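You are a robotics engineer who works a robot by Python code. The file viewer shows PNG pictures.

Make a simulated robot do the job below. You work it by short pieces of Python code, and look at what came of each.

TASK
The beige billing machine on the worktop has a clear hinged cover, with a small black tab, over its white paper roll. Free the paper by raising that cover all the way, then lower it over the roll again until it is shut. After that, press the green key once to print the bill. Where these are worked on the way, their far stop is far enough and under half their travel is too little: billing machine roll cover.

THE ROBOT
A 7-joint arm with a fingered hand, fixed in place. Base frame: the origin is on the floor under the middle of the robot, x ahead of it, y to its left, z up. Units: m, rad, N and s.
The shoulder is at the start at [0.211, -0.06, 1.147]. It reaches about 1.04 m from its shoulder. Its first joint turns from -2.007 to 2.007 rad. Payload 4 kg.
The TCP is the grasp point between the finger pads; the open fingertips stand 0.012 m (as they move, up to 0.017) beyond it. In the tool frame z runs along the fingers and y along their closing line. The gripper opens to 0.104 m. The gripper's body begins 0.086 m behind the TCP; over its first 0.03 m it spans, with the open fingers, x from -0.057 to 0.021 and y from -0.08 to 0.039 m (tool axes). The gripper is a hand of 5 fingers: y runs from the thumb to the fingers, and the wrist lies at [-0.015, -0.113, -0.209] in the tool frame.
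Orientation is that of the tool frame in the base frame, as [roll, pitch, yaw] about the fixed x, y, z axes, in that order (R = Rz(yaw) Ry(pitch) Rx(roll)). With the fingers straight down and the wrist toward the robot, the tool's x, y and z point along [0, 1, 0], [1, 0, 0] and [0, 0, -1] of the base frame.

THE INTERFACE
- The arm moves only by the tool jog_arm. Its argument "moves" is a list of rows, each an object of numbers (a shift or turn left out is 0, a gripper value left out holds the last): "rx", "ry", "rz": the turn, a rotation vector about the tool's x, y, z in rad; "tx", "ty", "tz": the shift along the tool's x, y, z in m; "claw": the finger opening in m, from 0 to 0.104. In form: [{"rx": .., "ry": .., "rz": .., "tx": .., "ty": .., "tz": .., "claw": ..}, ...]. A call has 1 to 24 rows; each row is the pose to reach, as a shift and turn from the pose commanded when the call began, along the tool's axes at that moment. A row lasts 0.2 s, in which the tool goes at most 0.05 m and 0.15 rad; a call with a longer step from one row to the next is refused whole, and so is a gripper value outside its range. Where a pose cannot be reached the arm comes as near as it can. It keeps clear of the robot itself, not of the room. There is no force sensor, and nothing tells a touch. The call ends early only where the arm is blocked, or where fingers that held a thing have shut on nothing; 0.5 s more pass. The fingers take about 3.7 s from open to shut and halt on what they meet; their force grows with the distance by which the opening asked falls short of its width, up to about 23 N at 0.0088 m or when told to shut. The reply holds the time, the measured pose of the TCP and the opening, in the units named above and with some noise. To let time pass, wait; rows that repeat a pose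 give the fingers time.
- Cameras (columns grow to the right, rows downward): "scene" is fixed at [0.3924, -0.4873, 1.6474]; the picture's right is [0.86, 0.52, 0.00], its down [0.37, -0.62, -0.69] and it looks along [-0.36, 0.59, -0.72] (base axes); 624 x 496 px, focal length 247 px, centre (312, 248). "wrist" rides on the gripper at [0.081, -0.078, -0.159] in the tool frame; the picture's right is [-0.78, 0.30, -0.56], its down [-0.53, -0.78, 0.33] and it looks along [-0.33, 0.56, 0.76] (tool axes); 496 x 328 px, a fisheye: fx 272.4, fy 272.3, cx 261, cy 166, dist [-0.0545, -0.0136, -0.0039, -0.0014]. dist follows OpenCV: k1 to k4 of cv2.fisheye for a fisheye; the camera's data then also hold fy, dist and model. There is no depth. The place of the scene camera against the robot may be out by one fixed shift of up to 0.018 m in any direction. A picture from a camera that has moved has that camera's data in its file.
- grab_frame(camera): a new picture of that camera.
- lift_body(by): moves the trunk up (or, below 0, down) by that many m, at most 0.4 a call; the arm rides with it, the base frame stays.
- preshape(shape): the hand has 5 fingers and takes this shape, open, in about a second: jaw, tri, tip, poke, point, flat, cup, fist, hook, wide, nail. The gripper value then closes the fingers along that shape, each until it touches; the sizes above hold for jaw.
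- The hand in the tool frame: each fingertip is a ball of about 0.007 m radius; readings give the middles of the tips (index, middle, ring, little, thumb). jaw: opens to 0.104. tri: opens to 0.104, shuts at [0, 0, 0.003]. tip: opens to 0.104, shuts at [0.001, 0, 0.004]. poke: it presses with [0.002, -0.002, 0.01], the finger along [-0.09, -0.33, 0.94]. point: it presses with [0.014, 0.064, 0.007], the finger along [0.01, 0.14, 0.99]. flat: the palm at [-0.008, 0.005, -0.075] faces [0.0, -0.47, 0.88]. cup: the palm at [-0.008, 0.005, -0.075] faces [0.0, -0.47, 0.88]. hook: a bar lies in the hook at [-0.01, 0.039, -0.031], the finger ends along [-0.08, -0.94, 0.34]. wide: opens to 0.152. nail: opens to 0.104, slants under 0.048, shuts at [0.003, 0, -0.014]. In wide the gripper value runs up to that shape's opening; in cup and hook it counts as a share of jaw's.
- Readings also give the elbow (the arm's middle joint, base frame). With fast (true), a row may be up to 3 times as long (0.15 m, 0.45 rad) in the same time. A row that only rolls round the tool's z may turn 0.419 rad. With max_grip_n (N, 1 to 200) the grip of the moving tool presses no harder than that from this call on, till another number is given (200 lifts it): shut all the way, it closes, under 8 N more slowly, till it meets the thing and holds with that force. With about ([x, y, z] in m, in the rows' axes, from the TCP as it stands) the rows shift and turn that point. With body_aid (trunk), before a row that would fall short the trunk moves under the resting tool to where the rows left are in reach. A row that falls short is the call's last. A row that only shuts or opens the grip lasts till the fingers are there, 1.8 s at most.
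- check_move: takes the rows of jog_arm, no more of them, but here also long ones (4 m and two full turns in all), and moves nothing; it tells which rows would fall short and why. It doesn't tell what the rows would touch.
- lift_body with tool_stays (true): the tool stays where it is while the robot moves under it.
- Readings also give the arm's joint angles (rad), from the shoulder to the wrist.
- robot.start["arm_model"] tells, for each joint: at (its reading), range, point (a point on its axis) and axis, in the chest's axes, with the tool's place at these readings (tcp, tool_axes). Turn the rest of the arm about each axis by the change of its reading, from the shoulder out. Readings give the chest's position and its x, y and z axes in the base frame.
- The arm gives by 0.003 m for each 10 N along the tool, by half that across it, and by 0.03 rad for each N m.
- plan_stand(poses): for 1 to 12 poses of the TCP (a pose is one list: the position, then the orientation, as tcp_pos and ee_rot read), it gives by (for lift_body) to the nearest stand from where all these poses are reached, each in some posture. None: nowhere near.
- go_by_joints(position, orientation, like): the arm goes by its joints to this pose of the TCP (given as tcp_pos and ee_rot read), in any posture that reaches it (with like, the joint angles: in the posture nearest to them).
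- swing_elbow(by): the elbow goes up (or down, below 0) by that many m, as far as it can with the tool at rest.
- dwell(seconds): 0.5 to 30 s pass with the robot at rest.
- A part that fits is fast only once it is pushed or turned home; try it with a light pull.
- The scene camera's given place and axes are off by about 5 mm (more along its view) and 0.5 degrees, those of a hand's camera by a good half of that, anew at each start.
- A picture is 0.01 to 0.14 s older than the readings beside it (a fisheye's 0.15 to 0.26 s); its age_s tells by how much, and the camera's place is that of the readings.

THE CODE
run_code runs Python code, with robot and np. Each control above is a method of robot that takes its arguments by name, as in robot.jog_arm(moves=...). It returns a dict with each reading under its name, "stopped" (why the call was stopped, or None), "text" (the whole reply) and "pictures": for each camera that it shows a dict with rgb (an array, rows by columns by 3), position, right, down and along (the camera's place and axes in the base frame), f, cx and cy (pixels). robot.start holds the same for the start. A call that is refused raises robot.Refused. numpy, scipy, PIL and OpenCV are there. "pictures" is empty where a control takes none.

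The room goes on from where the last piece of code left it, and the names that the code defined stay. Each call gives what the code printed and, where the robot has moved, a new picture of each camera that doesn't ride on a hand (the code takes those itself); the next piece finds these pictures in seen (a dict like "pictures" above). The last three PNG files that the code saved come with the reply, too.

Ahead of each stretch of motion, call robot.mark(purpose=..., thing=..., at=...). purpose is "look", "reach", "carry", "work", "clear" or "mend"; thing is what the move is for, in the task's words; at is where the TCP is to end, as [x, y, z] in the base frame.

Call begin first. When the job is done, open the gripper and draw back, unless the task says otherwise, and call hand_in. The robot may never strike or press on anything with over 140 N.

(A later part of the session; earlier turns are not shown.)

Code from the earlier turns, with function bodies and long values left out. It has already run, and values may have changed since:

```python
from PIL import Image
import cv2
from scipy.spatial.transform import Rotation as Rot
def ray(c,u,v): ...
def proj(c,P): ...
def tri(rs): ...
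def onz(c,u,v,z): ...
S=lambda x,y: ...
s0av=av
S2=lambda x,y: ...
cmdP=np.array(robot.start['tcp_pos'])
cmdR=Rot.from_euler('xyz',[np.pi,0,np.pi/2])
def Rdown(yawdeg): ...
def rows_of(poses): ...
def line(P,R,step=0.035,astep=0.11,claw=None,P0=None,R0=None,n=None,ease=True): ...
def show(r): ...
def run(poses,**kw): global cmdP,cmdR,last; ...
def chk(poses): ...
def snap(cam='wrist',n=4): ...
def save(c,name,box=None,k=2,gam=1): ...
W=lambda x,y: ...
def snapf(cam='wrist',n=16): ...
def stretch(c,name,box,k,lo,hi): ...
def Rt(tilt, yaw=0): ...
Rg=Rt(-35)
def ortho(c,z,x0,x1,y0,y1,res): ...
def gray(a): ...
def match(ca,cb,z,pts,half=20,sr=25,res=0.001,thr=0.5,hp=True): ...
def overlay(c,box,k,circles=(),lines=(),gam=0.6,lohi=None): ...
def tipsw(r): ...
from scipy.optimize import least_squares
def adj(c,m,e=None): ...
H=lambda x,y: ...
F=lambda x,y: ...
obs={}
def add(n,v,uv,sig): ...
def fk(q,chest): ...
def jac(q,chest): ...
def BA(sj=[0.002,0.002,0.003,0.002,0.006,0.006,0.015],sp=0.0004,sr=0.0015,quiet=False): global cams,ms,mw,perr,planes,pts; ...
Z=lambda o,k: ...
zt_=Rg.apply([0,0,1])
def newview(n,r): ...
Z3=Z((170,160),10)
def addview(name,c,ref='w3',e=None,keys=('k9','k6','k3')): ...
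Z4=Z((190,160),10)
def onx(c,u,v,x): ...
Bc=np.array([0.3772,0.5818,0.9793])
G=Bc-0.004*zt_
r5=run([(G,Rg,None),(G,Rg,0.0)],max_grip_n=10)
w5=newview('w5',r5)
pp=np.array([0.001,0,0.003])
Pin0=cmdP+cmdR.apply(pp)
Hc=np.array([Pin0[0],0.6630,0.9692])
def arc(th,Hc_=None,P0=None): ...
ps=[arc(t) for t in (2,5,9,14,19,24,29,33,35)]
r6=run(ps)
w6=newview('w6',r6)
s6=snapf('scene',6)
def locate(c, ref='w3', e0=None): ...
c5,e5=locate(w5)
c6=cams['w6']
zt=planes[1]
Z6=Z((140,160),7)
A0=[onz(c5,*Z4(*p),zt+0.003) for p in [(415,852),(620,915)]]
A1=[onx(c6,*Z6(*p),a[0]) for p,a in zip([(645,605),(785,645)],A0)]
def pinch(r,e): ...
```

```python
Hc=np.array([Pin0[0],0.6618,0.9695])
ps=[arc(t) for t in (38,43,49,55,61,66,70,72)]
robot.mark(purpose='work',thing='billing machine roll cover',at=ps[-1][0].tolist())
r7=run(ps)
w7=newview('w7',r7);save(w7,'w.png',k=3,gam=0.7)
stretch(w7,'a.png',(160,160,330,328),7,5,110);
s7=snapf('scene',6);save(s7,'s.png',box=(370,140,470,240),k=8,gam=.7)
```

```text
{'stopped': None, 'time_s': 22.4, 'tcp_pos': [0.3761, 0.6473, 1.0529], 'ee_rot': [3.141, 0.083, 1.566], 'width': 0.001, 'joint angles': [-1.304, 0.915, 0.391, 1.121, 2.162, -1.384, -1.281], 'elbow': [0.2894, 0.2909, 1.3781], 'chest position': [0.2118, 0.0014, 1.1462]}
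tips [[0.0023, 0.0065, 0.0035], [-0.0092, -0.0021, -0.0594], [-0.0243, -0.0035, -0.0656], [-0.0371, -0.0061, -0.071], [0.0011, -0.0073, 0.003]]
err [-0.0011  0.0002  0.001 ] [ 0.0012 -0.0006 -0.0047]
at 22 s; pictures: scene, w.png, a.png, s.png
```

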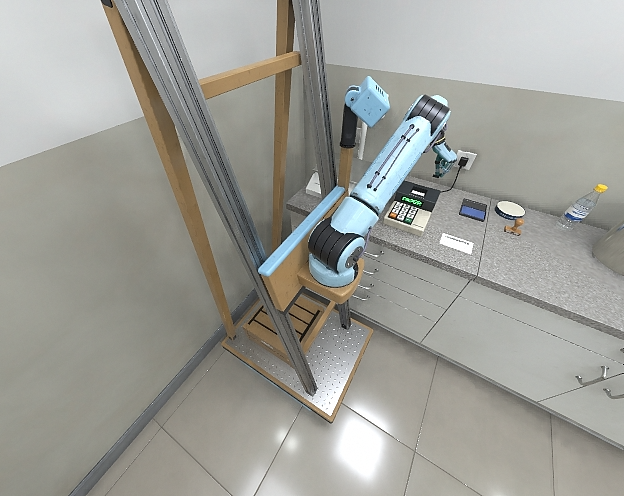

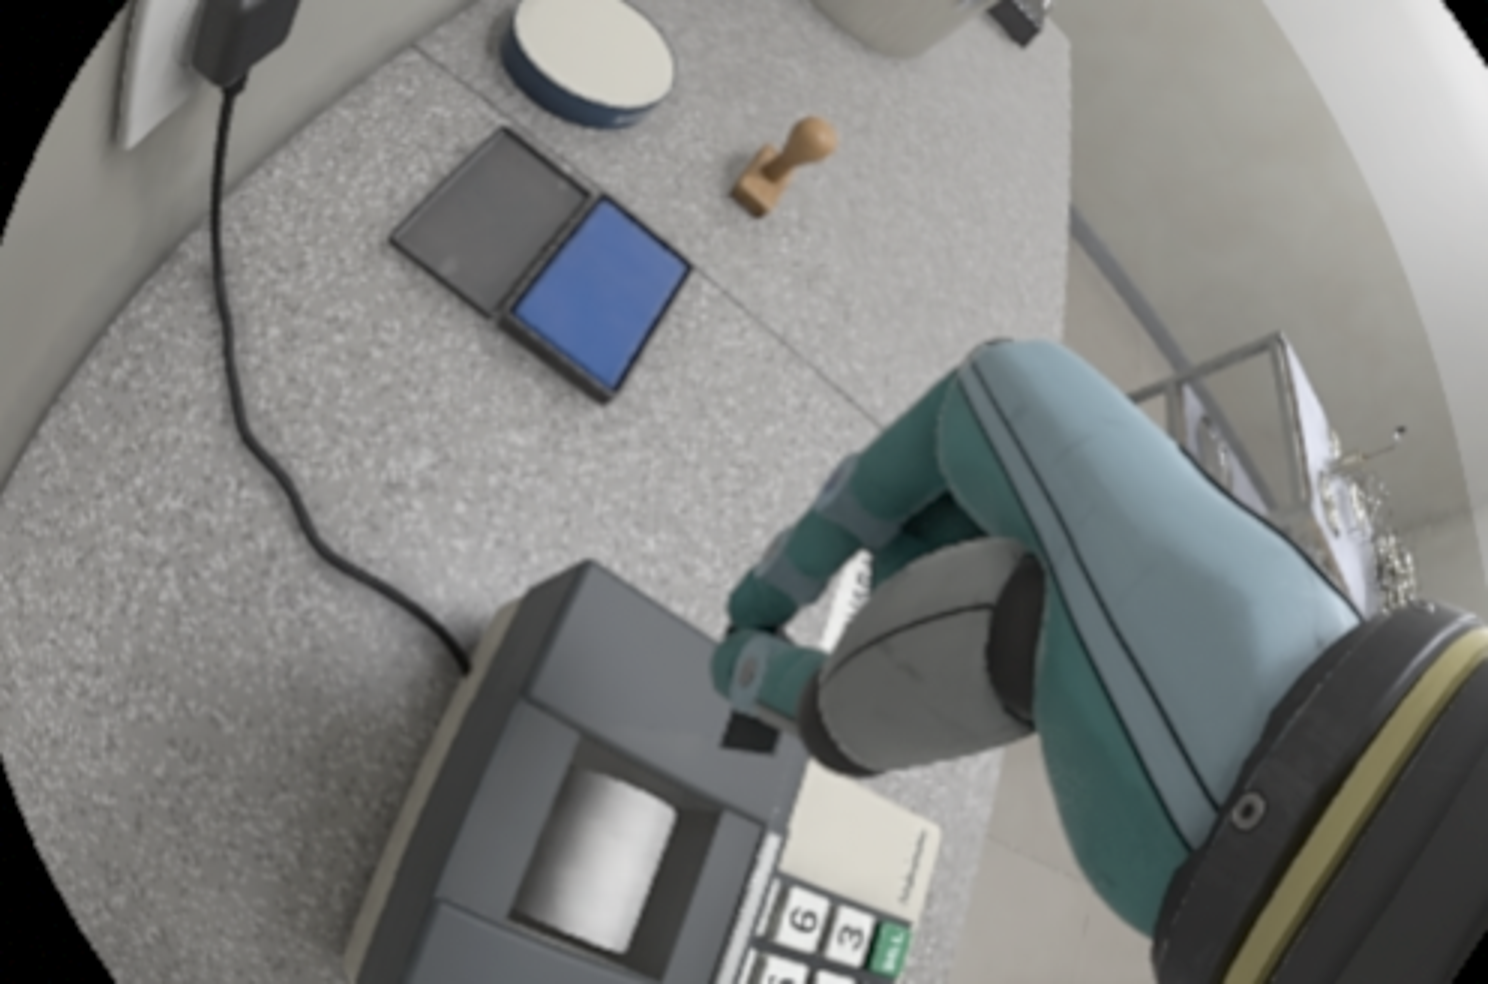

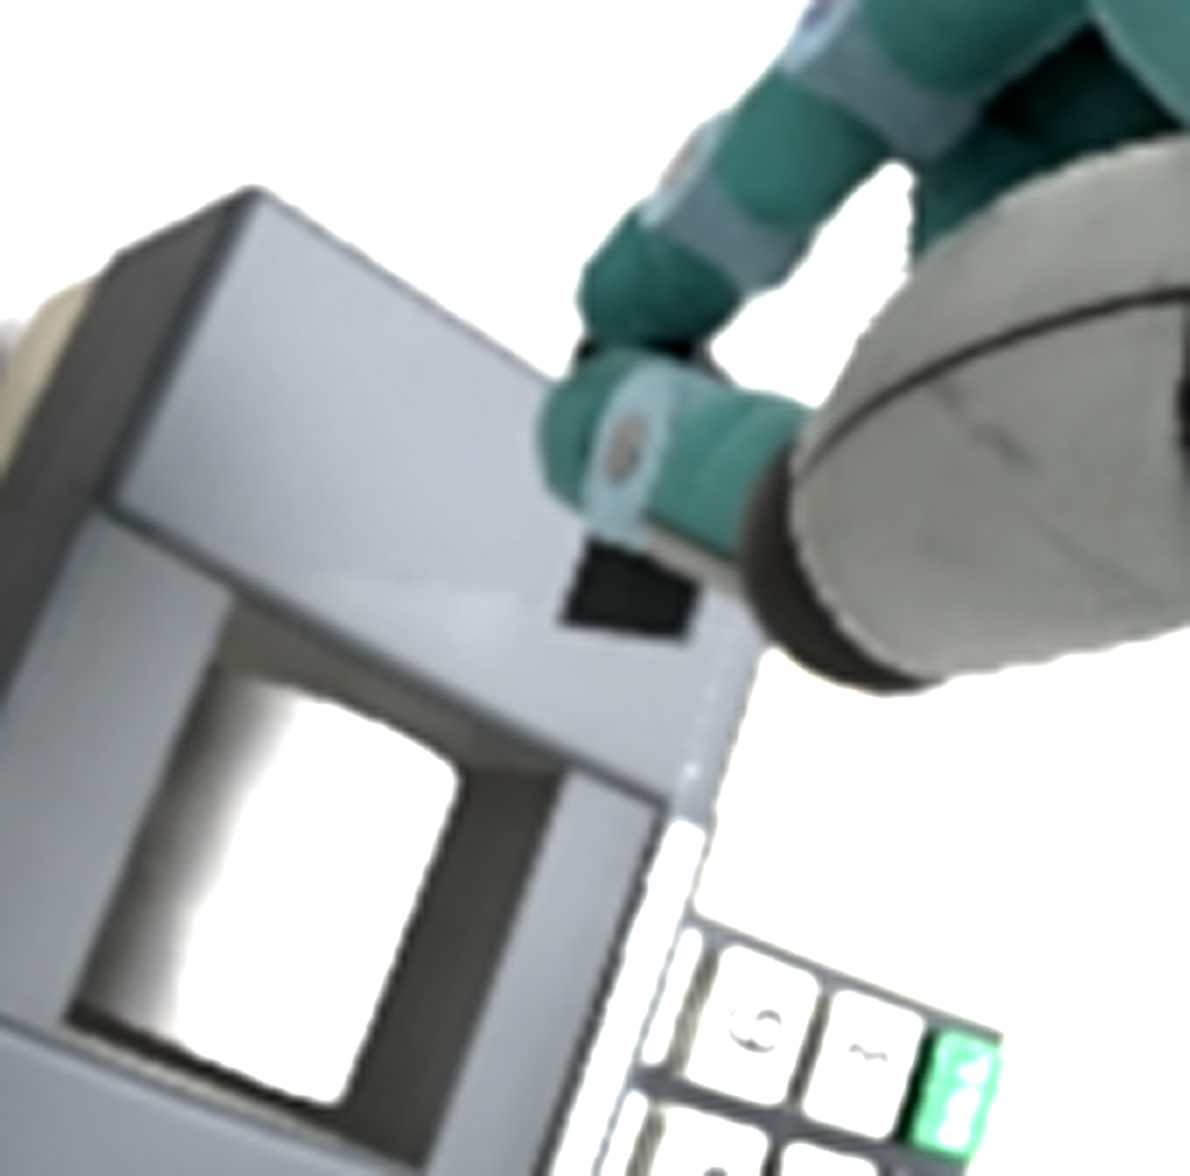

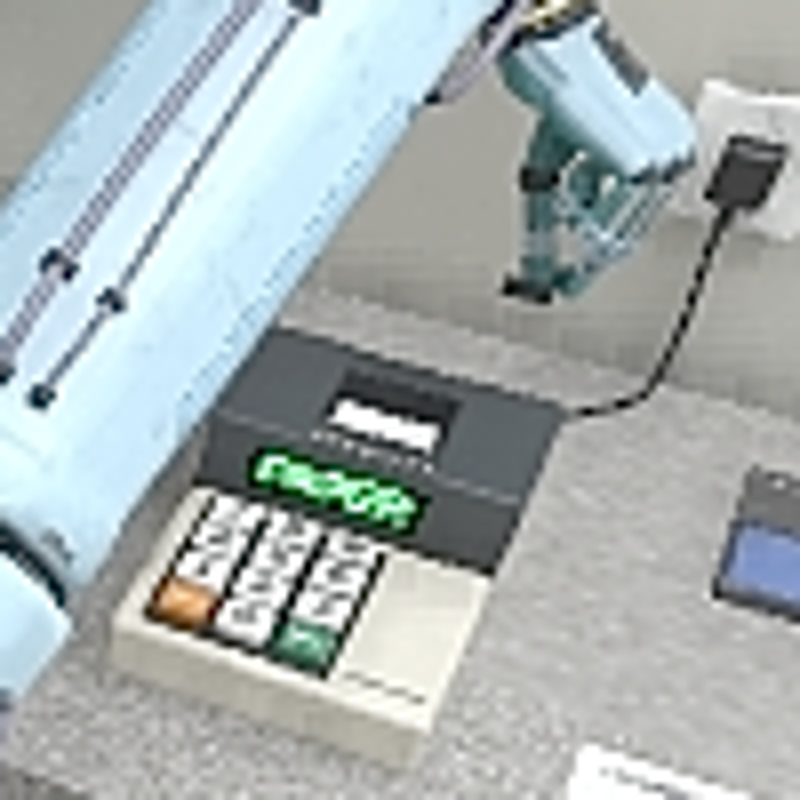

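```python
def mshift(sc):
    a=s0av[205:236,392:432].astype(np.float32).mean(2);b=sc['rgb'][205:236,392:432].astype(np.float32).mean(2)
    M=np.eye(2,3,dtype=np.float32)
    cc,M=cv2.findTransformECC(a,b,M,cv2.MOTION_TRANSLATION,(3,100,1e-5),None,3)
    return M[:,2],round(cc,3)
print(mshift(s6),mshift(s7))
th=72;log=[]
def stepto(t):
    global th
    r=run([arc((th+t)/2),arc(t)]);th=t
    tang=Rot.from_euler('x',-t-8,degrees=True).apply([0,0,1])
    lag=(tipsw(r)[[0,4]].mean(0)-(cmdP+cmdR.apply(pp)))
    sc=snapf('scene',2);sh=mshift(sc);c=newview('',r);log.append((t,r,c,sc))
    print('>>',t,'lag',lag,lag@tang,'machine',sh)
    return lag@tang,np.linalg.norm(sh[0]),r
print((tipsw(r7)[[0,4]].mean(0)-(cmdP+cmdR.apply(pp))))
robot.mark(purpose='work',thing='billing machine roll cover',at=arc(100)[0].tolist())
for t in (78,84,90,95):
    l,m,r=stepto(t)
    if l<-0.0012 or m>0.3 or r['stopped']:break
save(log[-1][2],'w.png',k=3,gam=0.7);save(log[-1][3],'s.png',box=(370,140,470,240),k=8,gam=.7)
```

```text
(array([ 0.0026, -0.0022], dtype=float32), 0.998) (array([0.0033, 0.0052], dtype=float32), 0.997)
[-0.0015  0.0009  0.0007]
{'stopped': None, 'time_s': 23.2, 'tcp_pos': [0.3773, 0.6554, 1.0526], 'ee_rot': [-3.138, 0.099, 1.566], 'width': 0.0009, 'joint angles': [-1.314, 0.944, 0.394, 1.056, 2.164, -1.419, -1.318], 'elbow': [0.2871, 0.2975, 1.3678], 'chest position': [0.2117, 0.0014, 1.1462]}
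tips [[0.0023, 0.0065, 0.0035], [-0.0092, -0.0021, -0.0594], [-0.0243, -0.0035, -0.0656], [-0.0371, -0.0061, -0.071], [0.0011, -0.0073, 0.003]]
err [ 0.0001 -0.0001 -0.0003] [ 0.0008  0.0036 -0.0052]
>> 78 lag [-0.0003  0.0006 -0.0006] 0.000560214546807732 machine (array([ 0.006 , -0.0037], dtype=float32), 0.997)
{'stopped': None, 'time_s': 24.2, 'tcp_pos': [0.3755, 0.6646, 1.0548], 'ee_rot': [3.139, 0.109, 1.574], 'width': 0.0009, 'joint angles': [-1.326, 0.976, 0.394, 0.993, 2.159, -1.445, -1.353], 'elbow': [0.285, 0.3031, 1.3544], 'chest position': [0.2118, 0.0014, 1.1462]}
tips [[0.0023, 0.0065, 0.0035], [-0.0092, -0.0021, -0.0594], [-0.0243, -0.0035, -0.0656], [-0.0371, -0.0061, -0.071], [0.0011, -0.0073, 0.003]]
err [-0.0017  0.0007  0.0017] [ 0.0031 -0.0026  0.0035]
>> 84 lag [-0.0021  0.0013  0.0014] 0.001290652115589653 machine (array([0.0011, 0.0165], dtype=float32), 0.998)
{'stopped': None, 'time_s': 25.0, 'tcp_pos': [0.3767, 0.6732, 1.0555], 'ee_rot': [-3.139, 0.126, 1.572], 'width': 0.0009, 'joint angles': [-1.34, 1.016, 0.394, 0.909, 2.159, -1.484, -1.395], 'elbow': [0.2827, 0.3124, 1.3401], 'chest position': [0.2118, 0.0015, 1.1462]}
tips [[0.0023, 0.0065, 0.0035], [-0.0092, -0.0021, -0.0594], [-0.0243, -0.0035, -0.0656], [-0.0371, -0.0061, -0.071], [0.0011, -0.0073, 0.003]]
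err [-0.0005  0.0008  0.0031] [-0.0042  0.0026  0.0009]
>> 90 lag [-0.0009  0.0015  0.0028] 0.001079662632255181 machine (array([ 0.0029, -0.0002], dtype=float32), 0.997)
{'stopped': None, 'time_s': 25.7, 'tcp_pos': [0.3764, 0.6802, 1.0524], 'ee_rot': [-3.141, 0.124, 1.573], 'width': 0.0009, 'joint angles': [-1.347, 1.037, 0.396, 0.867, 2.155, -1.496, -1.41], 'elbow': [0.2815, 0.3172, 1.331], 'chest position': [0.2117, 0.0015, 1.1462]}
tips [[0.0023, 0.0065, 0.0035], [-0.0092, -0.0021, -0.0594], [-0.0243, -0.0035, -0.0656], [-0.0371, -0.0061, -0.071], [0.0011, -0.0073, 0.003]]
err [-0.0008  0.0009  0.0013] [0.0043 0.0006 0.0021]
>> 95 lag [-0.0012  0.0016  0.001 ] 0.0013197661889796605 machine (array([0.0019, 0.0136], dtype=float32), 0.998)
at 26 s; pictures: scene, w.png, s.png
```

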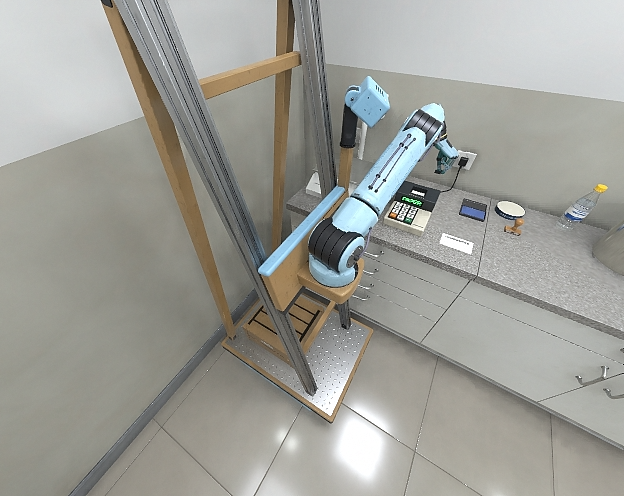

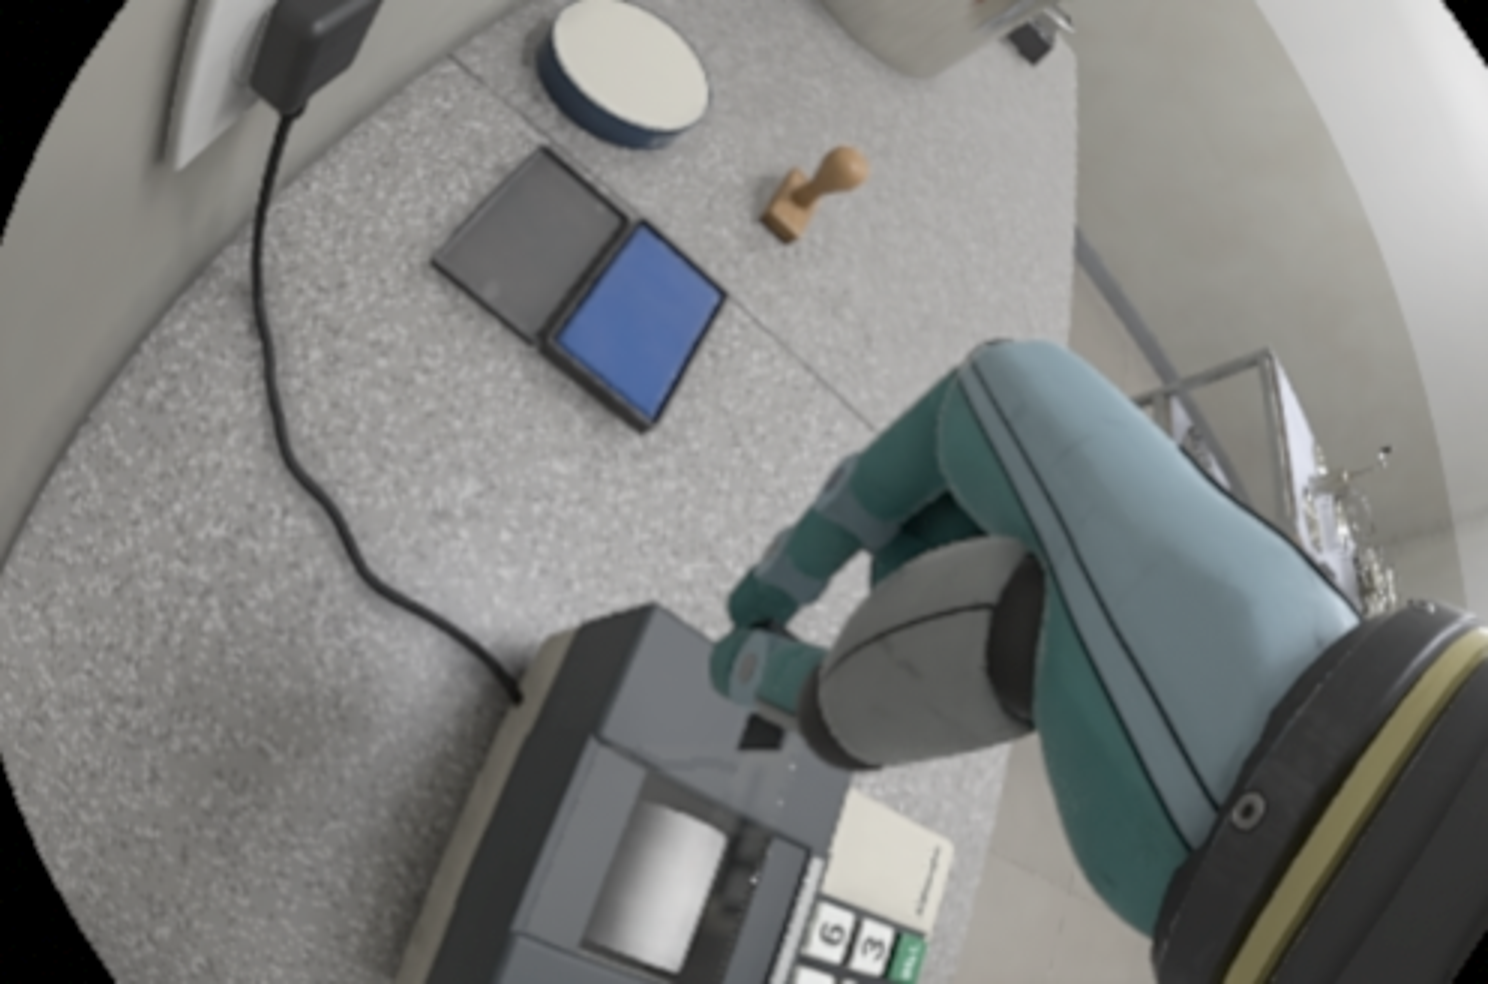

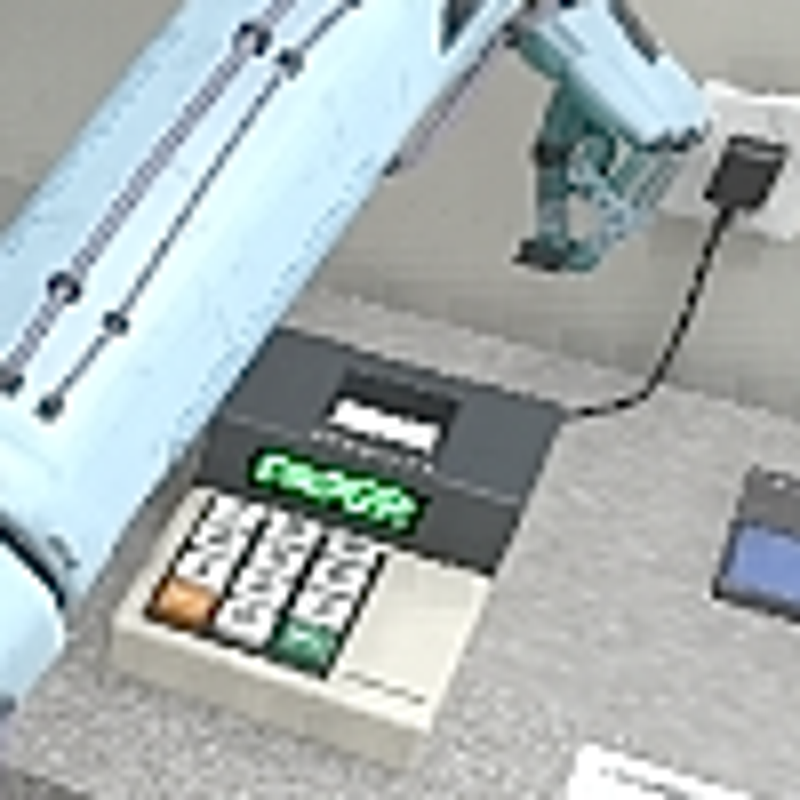

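```python
def strip(cs,name='a.png'):
    Image.fromarray(np.hstack([stretch(c,None,(228,190,276,262),8,5,110) for c in cs])).save(name)
strip([w7]+[l[2] for l in log])
loc=[locate(c,ref='w6') for c in [w7]+[l[2] for l in log]]
chk([arc(t) for t in (100,105,110,115,120,125)])
```

```text
located 23 16.54098622541623 [-0.0014  0.0026 -0.0025 -0.0009 -0.0008  0.0014]
located 23 16.79186083645069 [-0.0015  0.0023 -0.003   0.0005 -0.0024  0.002 ]
located 24 22.660348407282047 [-0.0001  0.0028 -0.0016  0.0022 -0.0021  0.001 ]
located 24 43.440159945802094 [-0.0018  0.0015 -0.0024 -0.0009 -0.0004  0.001 ]
located 24 43.60850632861324 [-0.0013  0.0016 -0.0016 -0.     -0.0006  0.0029]
every row is in reach
fingertips at the last pose, as now bent (base frame): [[0.382, 0.718, 1.029], [0.373, 0.716, 1.092], [0.372, 0.701, 1.102], [0.37, 0.69, 1.109], [0.369, 0.717, 1.03]]
at 26 s; pictures: scene, a.png
```

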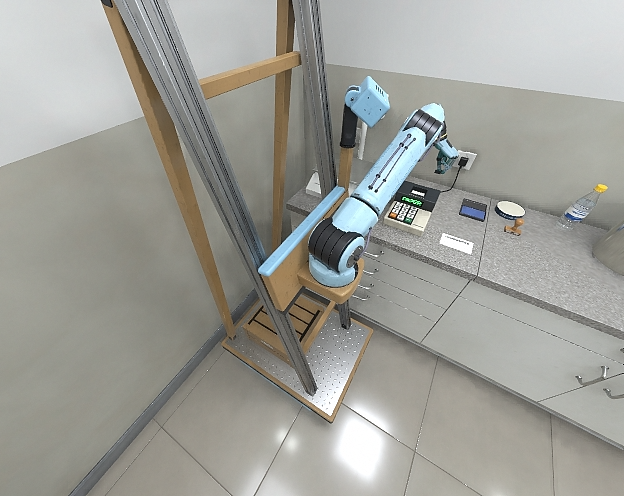

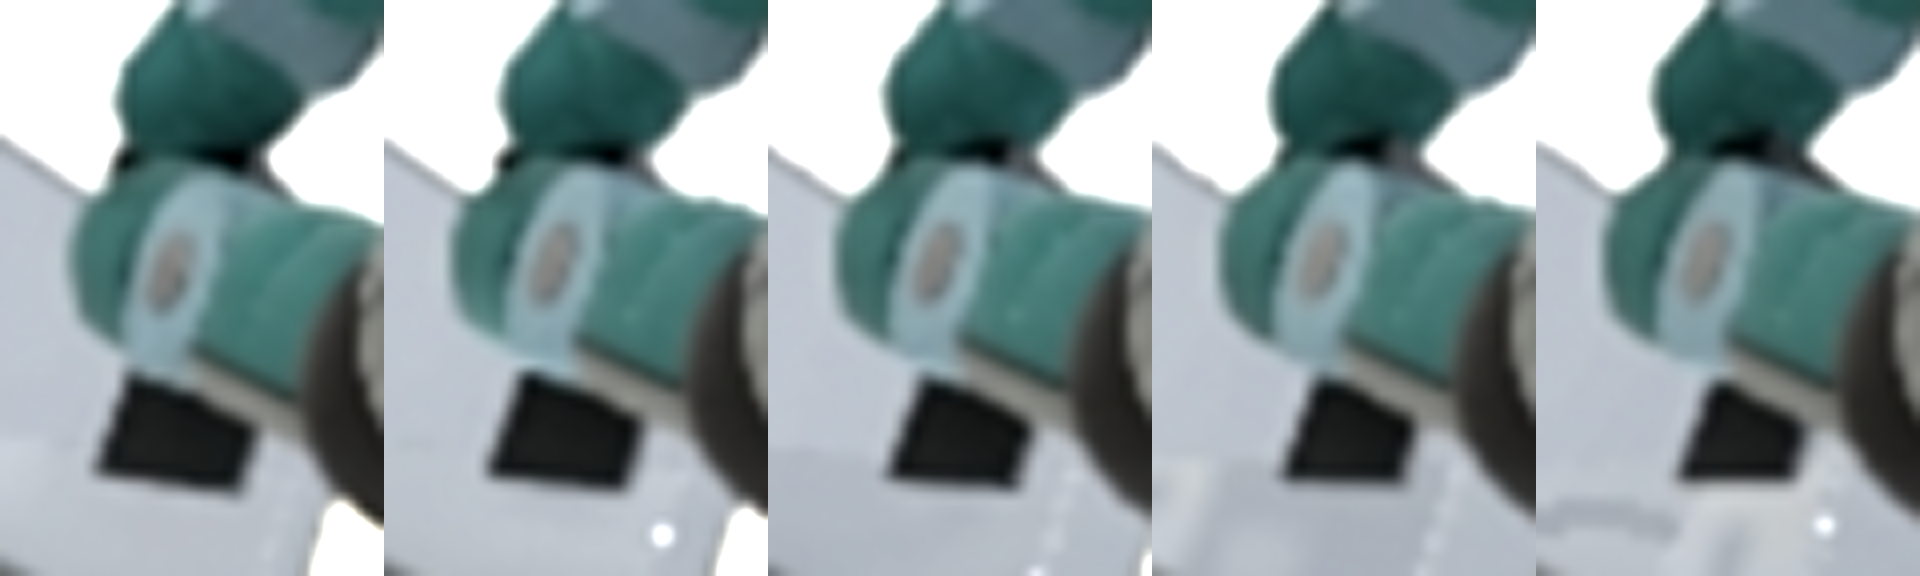

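```python
def armx(c):
    g=c['fl'][243:247,236:266].mean(2).mean(0);wt=np.clip(45-g,0,None)
    return 236+(wt*np.arange(len(g))).sum()/wt.sum()
print([round(armx(c),2) for c in [w7]+[l[2] for l in log]])
robot.mark(purpose='work',thing='billing machine roll cover',at=arc(108)[0].tolist())
for t in (99.5,104,108,112):
    l,m,r=stepto(t);d=armx(log[-1][2])-armx(log[-2][2]);print('tab shift px',d)
    if l<-0.0008 or m>0.2 or r['stopped'] or d>1.8:break
strip([l[2] for l in log[-5:]])
save(log[-1][2],'w.png',k=3,gam=0.7);save(log[-1][3],'s.png',box=(370,140,470,240),k=8,gam=.7)
```

```text
[np.float64(250.26), np.float64(250.91), np.float64(252.24), np.float64(252.94), np.float64(254.1)]
{'stopped': None, 'time_s': 26.7, 'tcp_pos': [0.3759, 0.6867, 1.0501], 'ee_rot': [3.138, 0.132, 1.572], 'width': 0.0009, 'joint angles': [-1.361, 1.068, 0.393, 0.805, 2.15, -1.52, -1.436], 'elbow': [0.2803, 0.3225, 1.3167], 'chest position': [0.2118, 0.0015, 1.1462]}
tips [[0.0023, 0.0065, 0.0035], [-0.0092, -0.0021, -0.0594], [-0.0243, -0.0035, -0.0656], [-0.0371, -0.0061, -0.071], [0.0011, -0.0073, 0.003]]
err [-0.0013  0.0013  0.0007] [ 0.0011 -0.0036  0.0017]
>> 99.5 lag [-0.0017  0.002   0.0003] 0.00176166284178986 machine (array([0.0029, 0.0092], dtype=float32), 0.997)
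tab shift px 0.8735298657571775
{'stopped': None, 'time_s': 27.5, 'tcp_pos': [0.3764, 0.6929, 1.0485], 'ee_rot': [3.139, 0.135, 1.571], 'width': 0.0009, 'joint angles': [-1.37, 1.094, 0.393, 0.756, 2.147, -1.534, -1.456], 'elbow': [0.2719, 0.3284, 1.3083], 'chest position': [0.2117, 0.0016, 1.1462]}
tips [[0.0012, 0.007, 0.0033], [-0.0092, -0.0021, -0.0594], [-0.0243, -0.0035, -0.0656], [-0.0371, -0.0061, -0.071], [0.0011, -0.0073, 0.003]]
err [-0.0008  0.0015  0.0012] [ 0.0022 -0.0026  0.0006]
>> 104 lag [-0.0009  0.0017  0.001 ] 0.0011481592709714666 machine (array([0.0001, 0.0091], dtype=float32), 0.997)
tab shift px 0.7917473050781894
{'stopped': None, 'time_s': 28.3, 'tcp_pos': [0.3768, 0.6988, 1.0464], 'ee_rot': [-3.139, 0.148, 1.574], 'width': 0.0008, 'joint angles': [-1.382, 1.131, 0.393, 0.684, 2.145, -1.562, -1.494], 'elbow': [0.2702, 0.3353, 1.2965], 'chest position': [0.2117, 0.0016, 1.1462]}
tips [[0.0012, 0.007, 0.0033], [-0.0092, -0.0021, -0.0594], [-0.0243, -0.0035, -0.0656], [-0.0371, -0.0061, -0.071], [0.0011, -0.0073, 0.003]]
err [-0.0004  0.0023  0.0014] [-0.0078  0.0026  0.0028]
>> 108 lag [-0.0006  0.0024  0.0012] 0.0016048646828535798 machine (array([ 0.0312, -0.    ], dtype=float32), 0.997)
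tab shift px 0.7683685349138045
{'stopped': None, 'time_s': 29.2, 'tcp_pos': [0.3768, 0.7027, 1.0447], 'ee_rot': [-3.139, 0.148, 1.574], 'width': 0.0019, 'joint angles': [-1.391, 1.155, 0.393, 0.635, 2.142, -1.574, -1.511], 'elbow': [0.2684, 0.341, 1.2853], 'chest position': [0.2117, 0.0016, 1.1462]}
tips [[0.0005, 0.0054, 0.004], [-0.0092, -0.0021, -0.0594], [-0.0243, -0.0035, -0.0656], [-0.0371, -0.0061, -0.071], [0.0005, -0.0087, 0.0013]]
err [-0.0004  0.0012  0.0023] [-0.0052  0.0026  0.0028]
>> 112 lag [-0.0021  0.0007  0.0028] -0.0007326193414012077 machine (array([0.0046, 0.0037], dtype=float32), 0.997)
tab shift px -0.20777247261099774
at 29 s; pictures: scene, a.png, w.png, s.png
```

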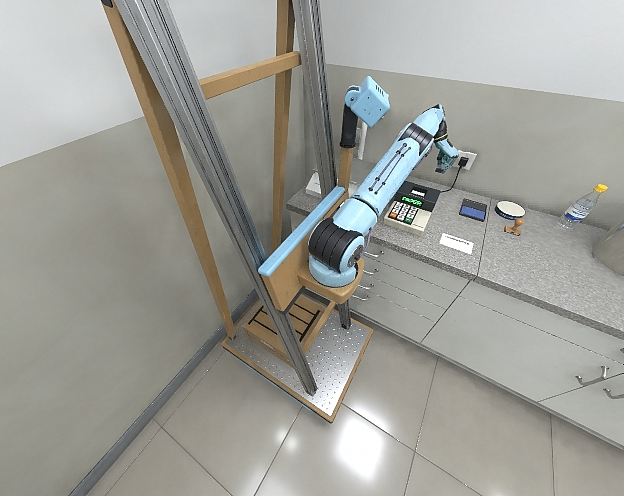

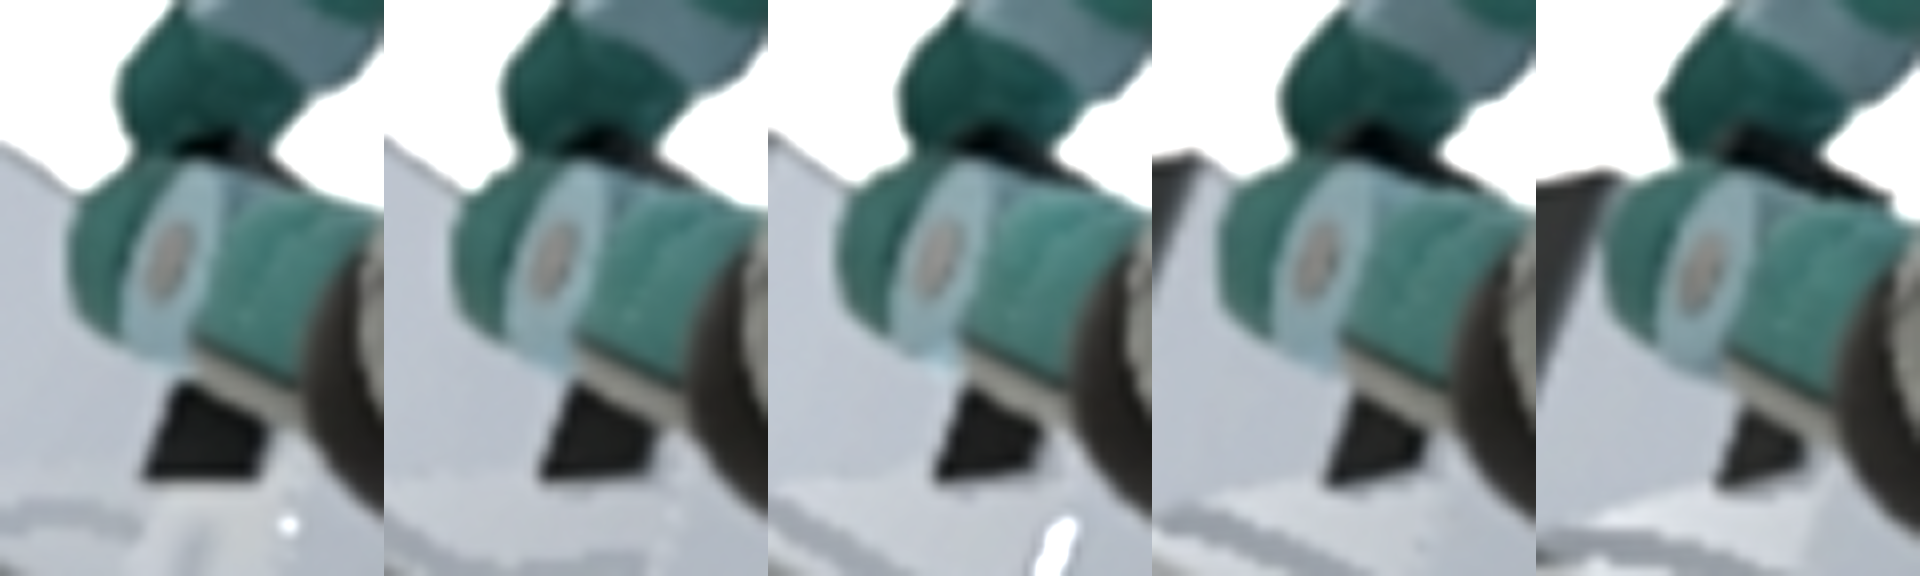

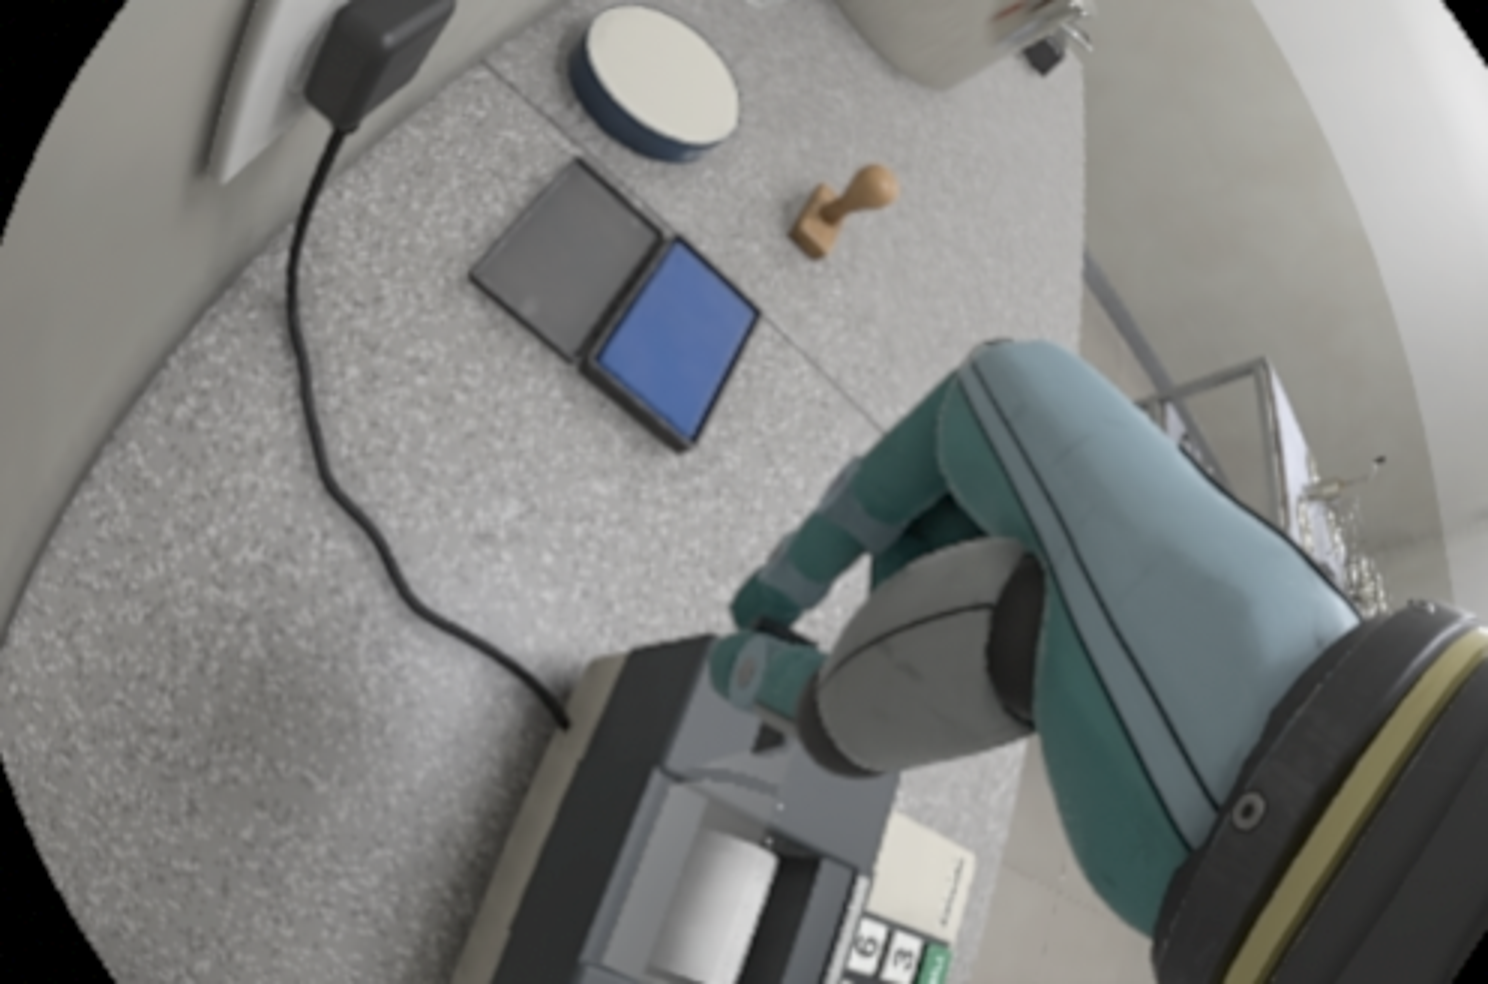

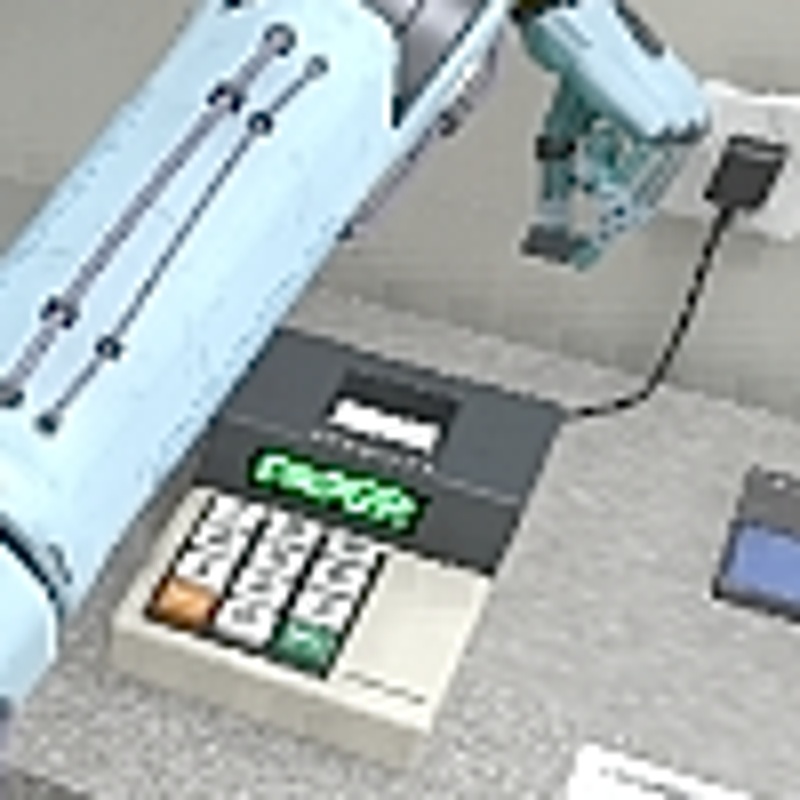

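```python
loc2=[locate(l[2],ref='w6') for l in log[-5:]]
Zs=Z((228,190),8)
allc=[l[0] for l in loc[:4]]+[l[0] for l in loc2]
cor=[(93,473),(103,477),(118,481),(129,481),(140,481),(154,484),(164,485),(171,491),(178,492)]
Q=[]
for t,c,p in zip([72]+[l[0] for l in log],allc,cor):
    q=onx(c,*Zs(*p),0.3515);Q.append(q)
    o,d=ray(c,*Zs(*p));h=np.array([0.666,0.9645]);rad=0.666-0.5908
    ss=np.linspace(0.12,0.21,900);k=np.argmin(abs(np.linalg.norm((o+ss[:,None]*d)[:,1:]-h,axis=1)-rad));q2=o+ss[k]*d
    print(t,q,q2,round(np.degrees(np.arctan2(q2[2]-h[1],h[0]-q2[1])),1),c['position'])
Image.fromarray(np.hstack([stretch(l[2],None,(185,185,305,328),5,5,150) for l in log[-3:]])).save('a.png')
Image.fromarray(np.hstack([stretch(l[3],None,(425,155,455,185),12,0,200) for l in log[-5:]])).save('s.png')
```

```text
located 24 43.60850632861324 [-0.0013  0.0016 -0.0016 -0.     -0.0006  0.0029]
located 24 48.620522830779684 [-0.0005  0.0026 -0.0018 -0.0002 -0.0022  0.0017]
located 24 56.05758124071522 [ 0.0002  0.0027 -0.0016  0.     -0.0025  0.0015]
located 24 50.387268933706736 [-0.0002  0.0041 -0.0022  0.0046 -0.0022  0.0028]
located 23 50.469523874222304 [-0.001   0.0022 -0.0026  0.0006 -0.0018  0.0014]
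72 [0.3515 0.6401 1.0327] [0.3505 0.6419 1.0357] 71.3 [0.2961 0.7424 1.2016]
78 [0.3515 0.6456 1.0341] [0.3504 0.6477 1.0374] 75.9 [0.2965 0.7513 1.2019]
84 [0.3515 0.6544 1.0358] [0.3503 0.6566 1.0391] 82.8 [0.2949 0.7623 1.2008]
90 [0.3515 0.6613 1.0366] [0.3504 0.6634 1.0396] 88.0 [0.2952 0.7725 1.1991]
95 [0.3515 0.6681 1.0373] [0.3507 0.6697 1.0396] 92.8 [0.2954 0.7791 1.1981]
99.5 [0.3515 0.675  1.0364] [0.3506 0.6768 1.0389] 98.3 [0.2946 0.7883 1.1949]
104 [0.3515 0.6783 1.0355] [0.3505 0.6803 1.0384] 101.0 [0.2942 0.7923 1.1938]
108 [0.3515 0.6845 1.0332] [0.3502 0.6871 1.0367] 106.3 [0.2949 0.8005 1.1901]
112 [0.3515 0.6898 1.0326] [0.3506 0.6918 1.0352] 110.0 [0.2954 0.8058 1.1871]
at 29 s; pictures: a.png, s.png
```

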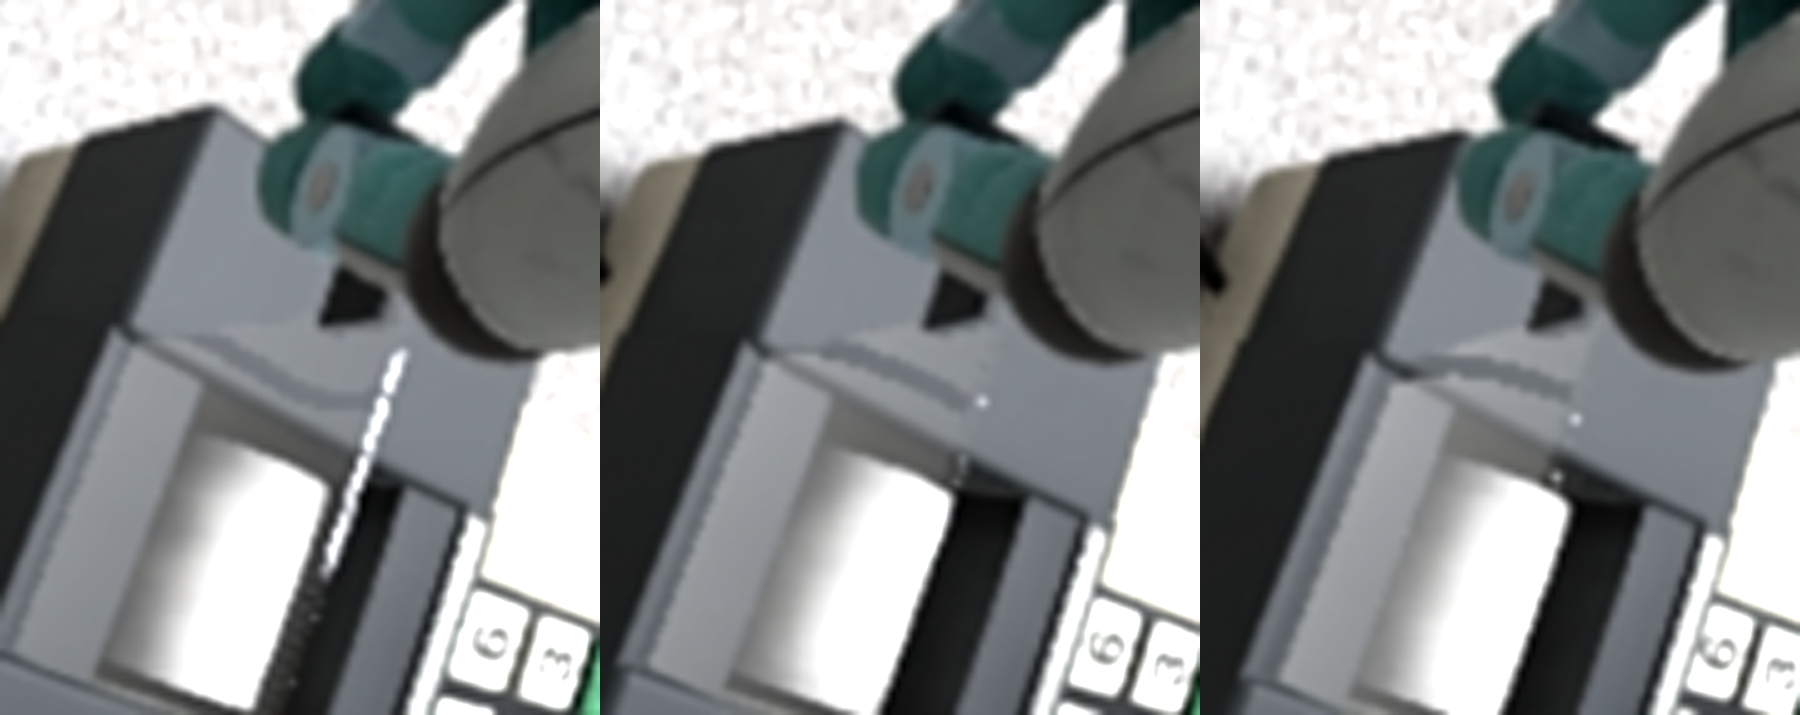

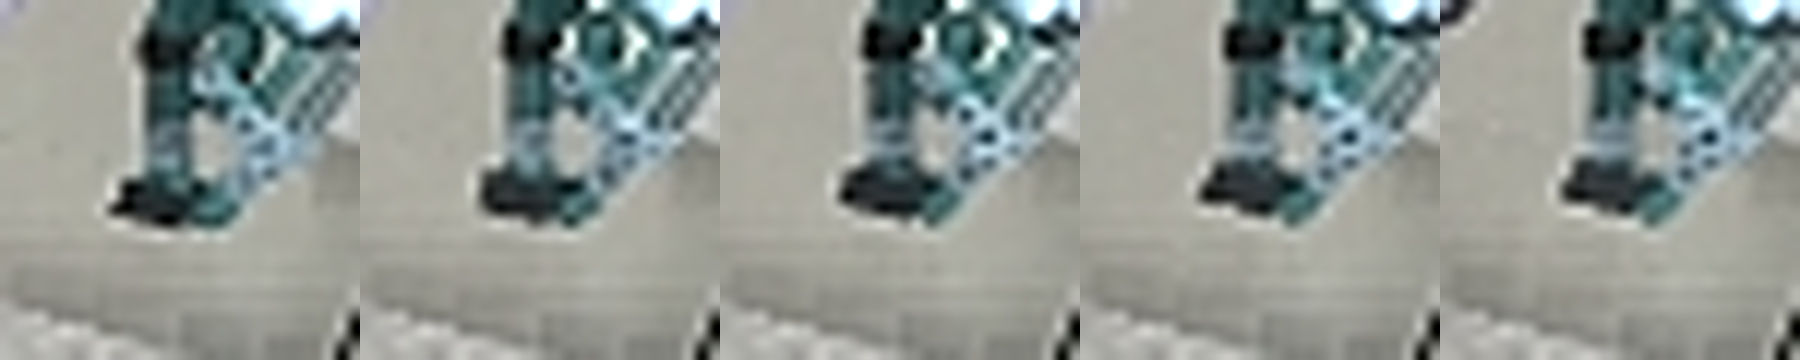

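```python
def arc2(t,extra):
    R=Rt(-35+44*np.tanh(t/48)+extra)
    p=Hc+Rot.from_euler('x',-t,degrees=True).apply(Pin0-Hc)
    return (p-R.apply(pp),R,None)
ps=[arc2(113.5,0.7),arc2(115,1.5)]
robot.mark(purpose='work',thing='billing machine roll cover',at=ps[-1][0].tolist())
r=run(ps);th=115
sc=snapf('scene',2);c=newview('',r);log.append((115,r,c,sc));print(mshift(sc))
strip([l[2] for l in log[-5:]])
cl,el=locate(c,ref='w6');print(cl['position'])
save(c,'w.png',k=3,gam=0.7)
```

```text
{'stopped': None, 'time_s': 30.0, 'tcp_pos': [0.3767, 0.7067, 1.0424], 'ee_rot': [3.141, 0.165, 1.574], 'width': 0.0018, 'joint angles': [-1.412, 1.206, 0.387, 0.529, 2.135, -1.618, -1.567], 'elbow': [0.2612, 0.3454, 1.2649], 'chest position': [0.2117, 0.0015, 1.1462]}
tips [[0.0005, 0.0054, 0.004], [-0.0092, -0.0021, -0.0594], [-0.0243, -0.0035, -0.0656], [-0.0371, -0.0061, -0.071], [0.0005, -0.0087, 0.0013]]
err [-0.0005  0.0015  0.0022] [ 0.0056 -0.0006  0.0033]
(array([0.0048, 0.0062], dtype=float32), 0.997)
located 23 57.23572697886283 [-0.001   0.0033 -0.0016  0.0042 -0.0037  0.0032]
[0.2949 0.812  1.1831]
at 30 s; pictures: scene, a.png, w.png
```

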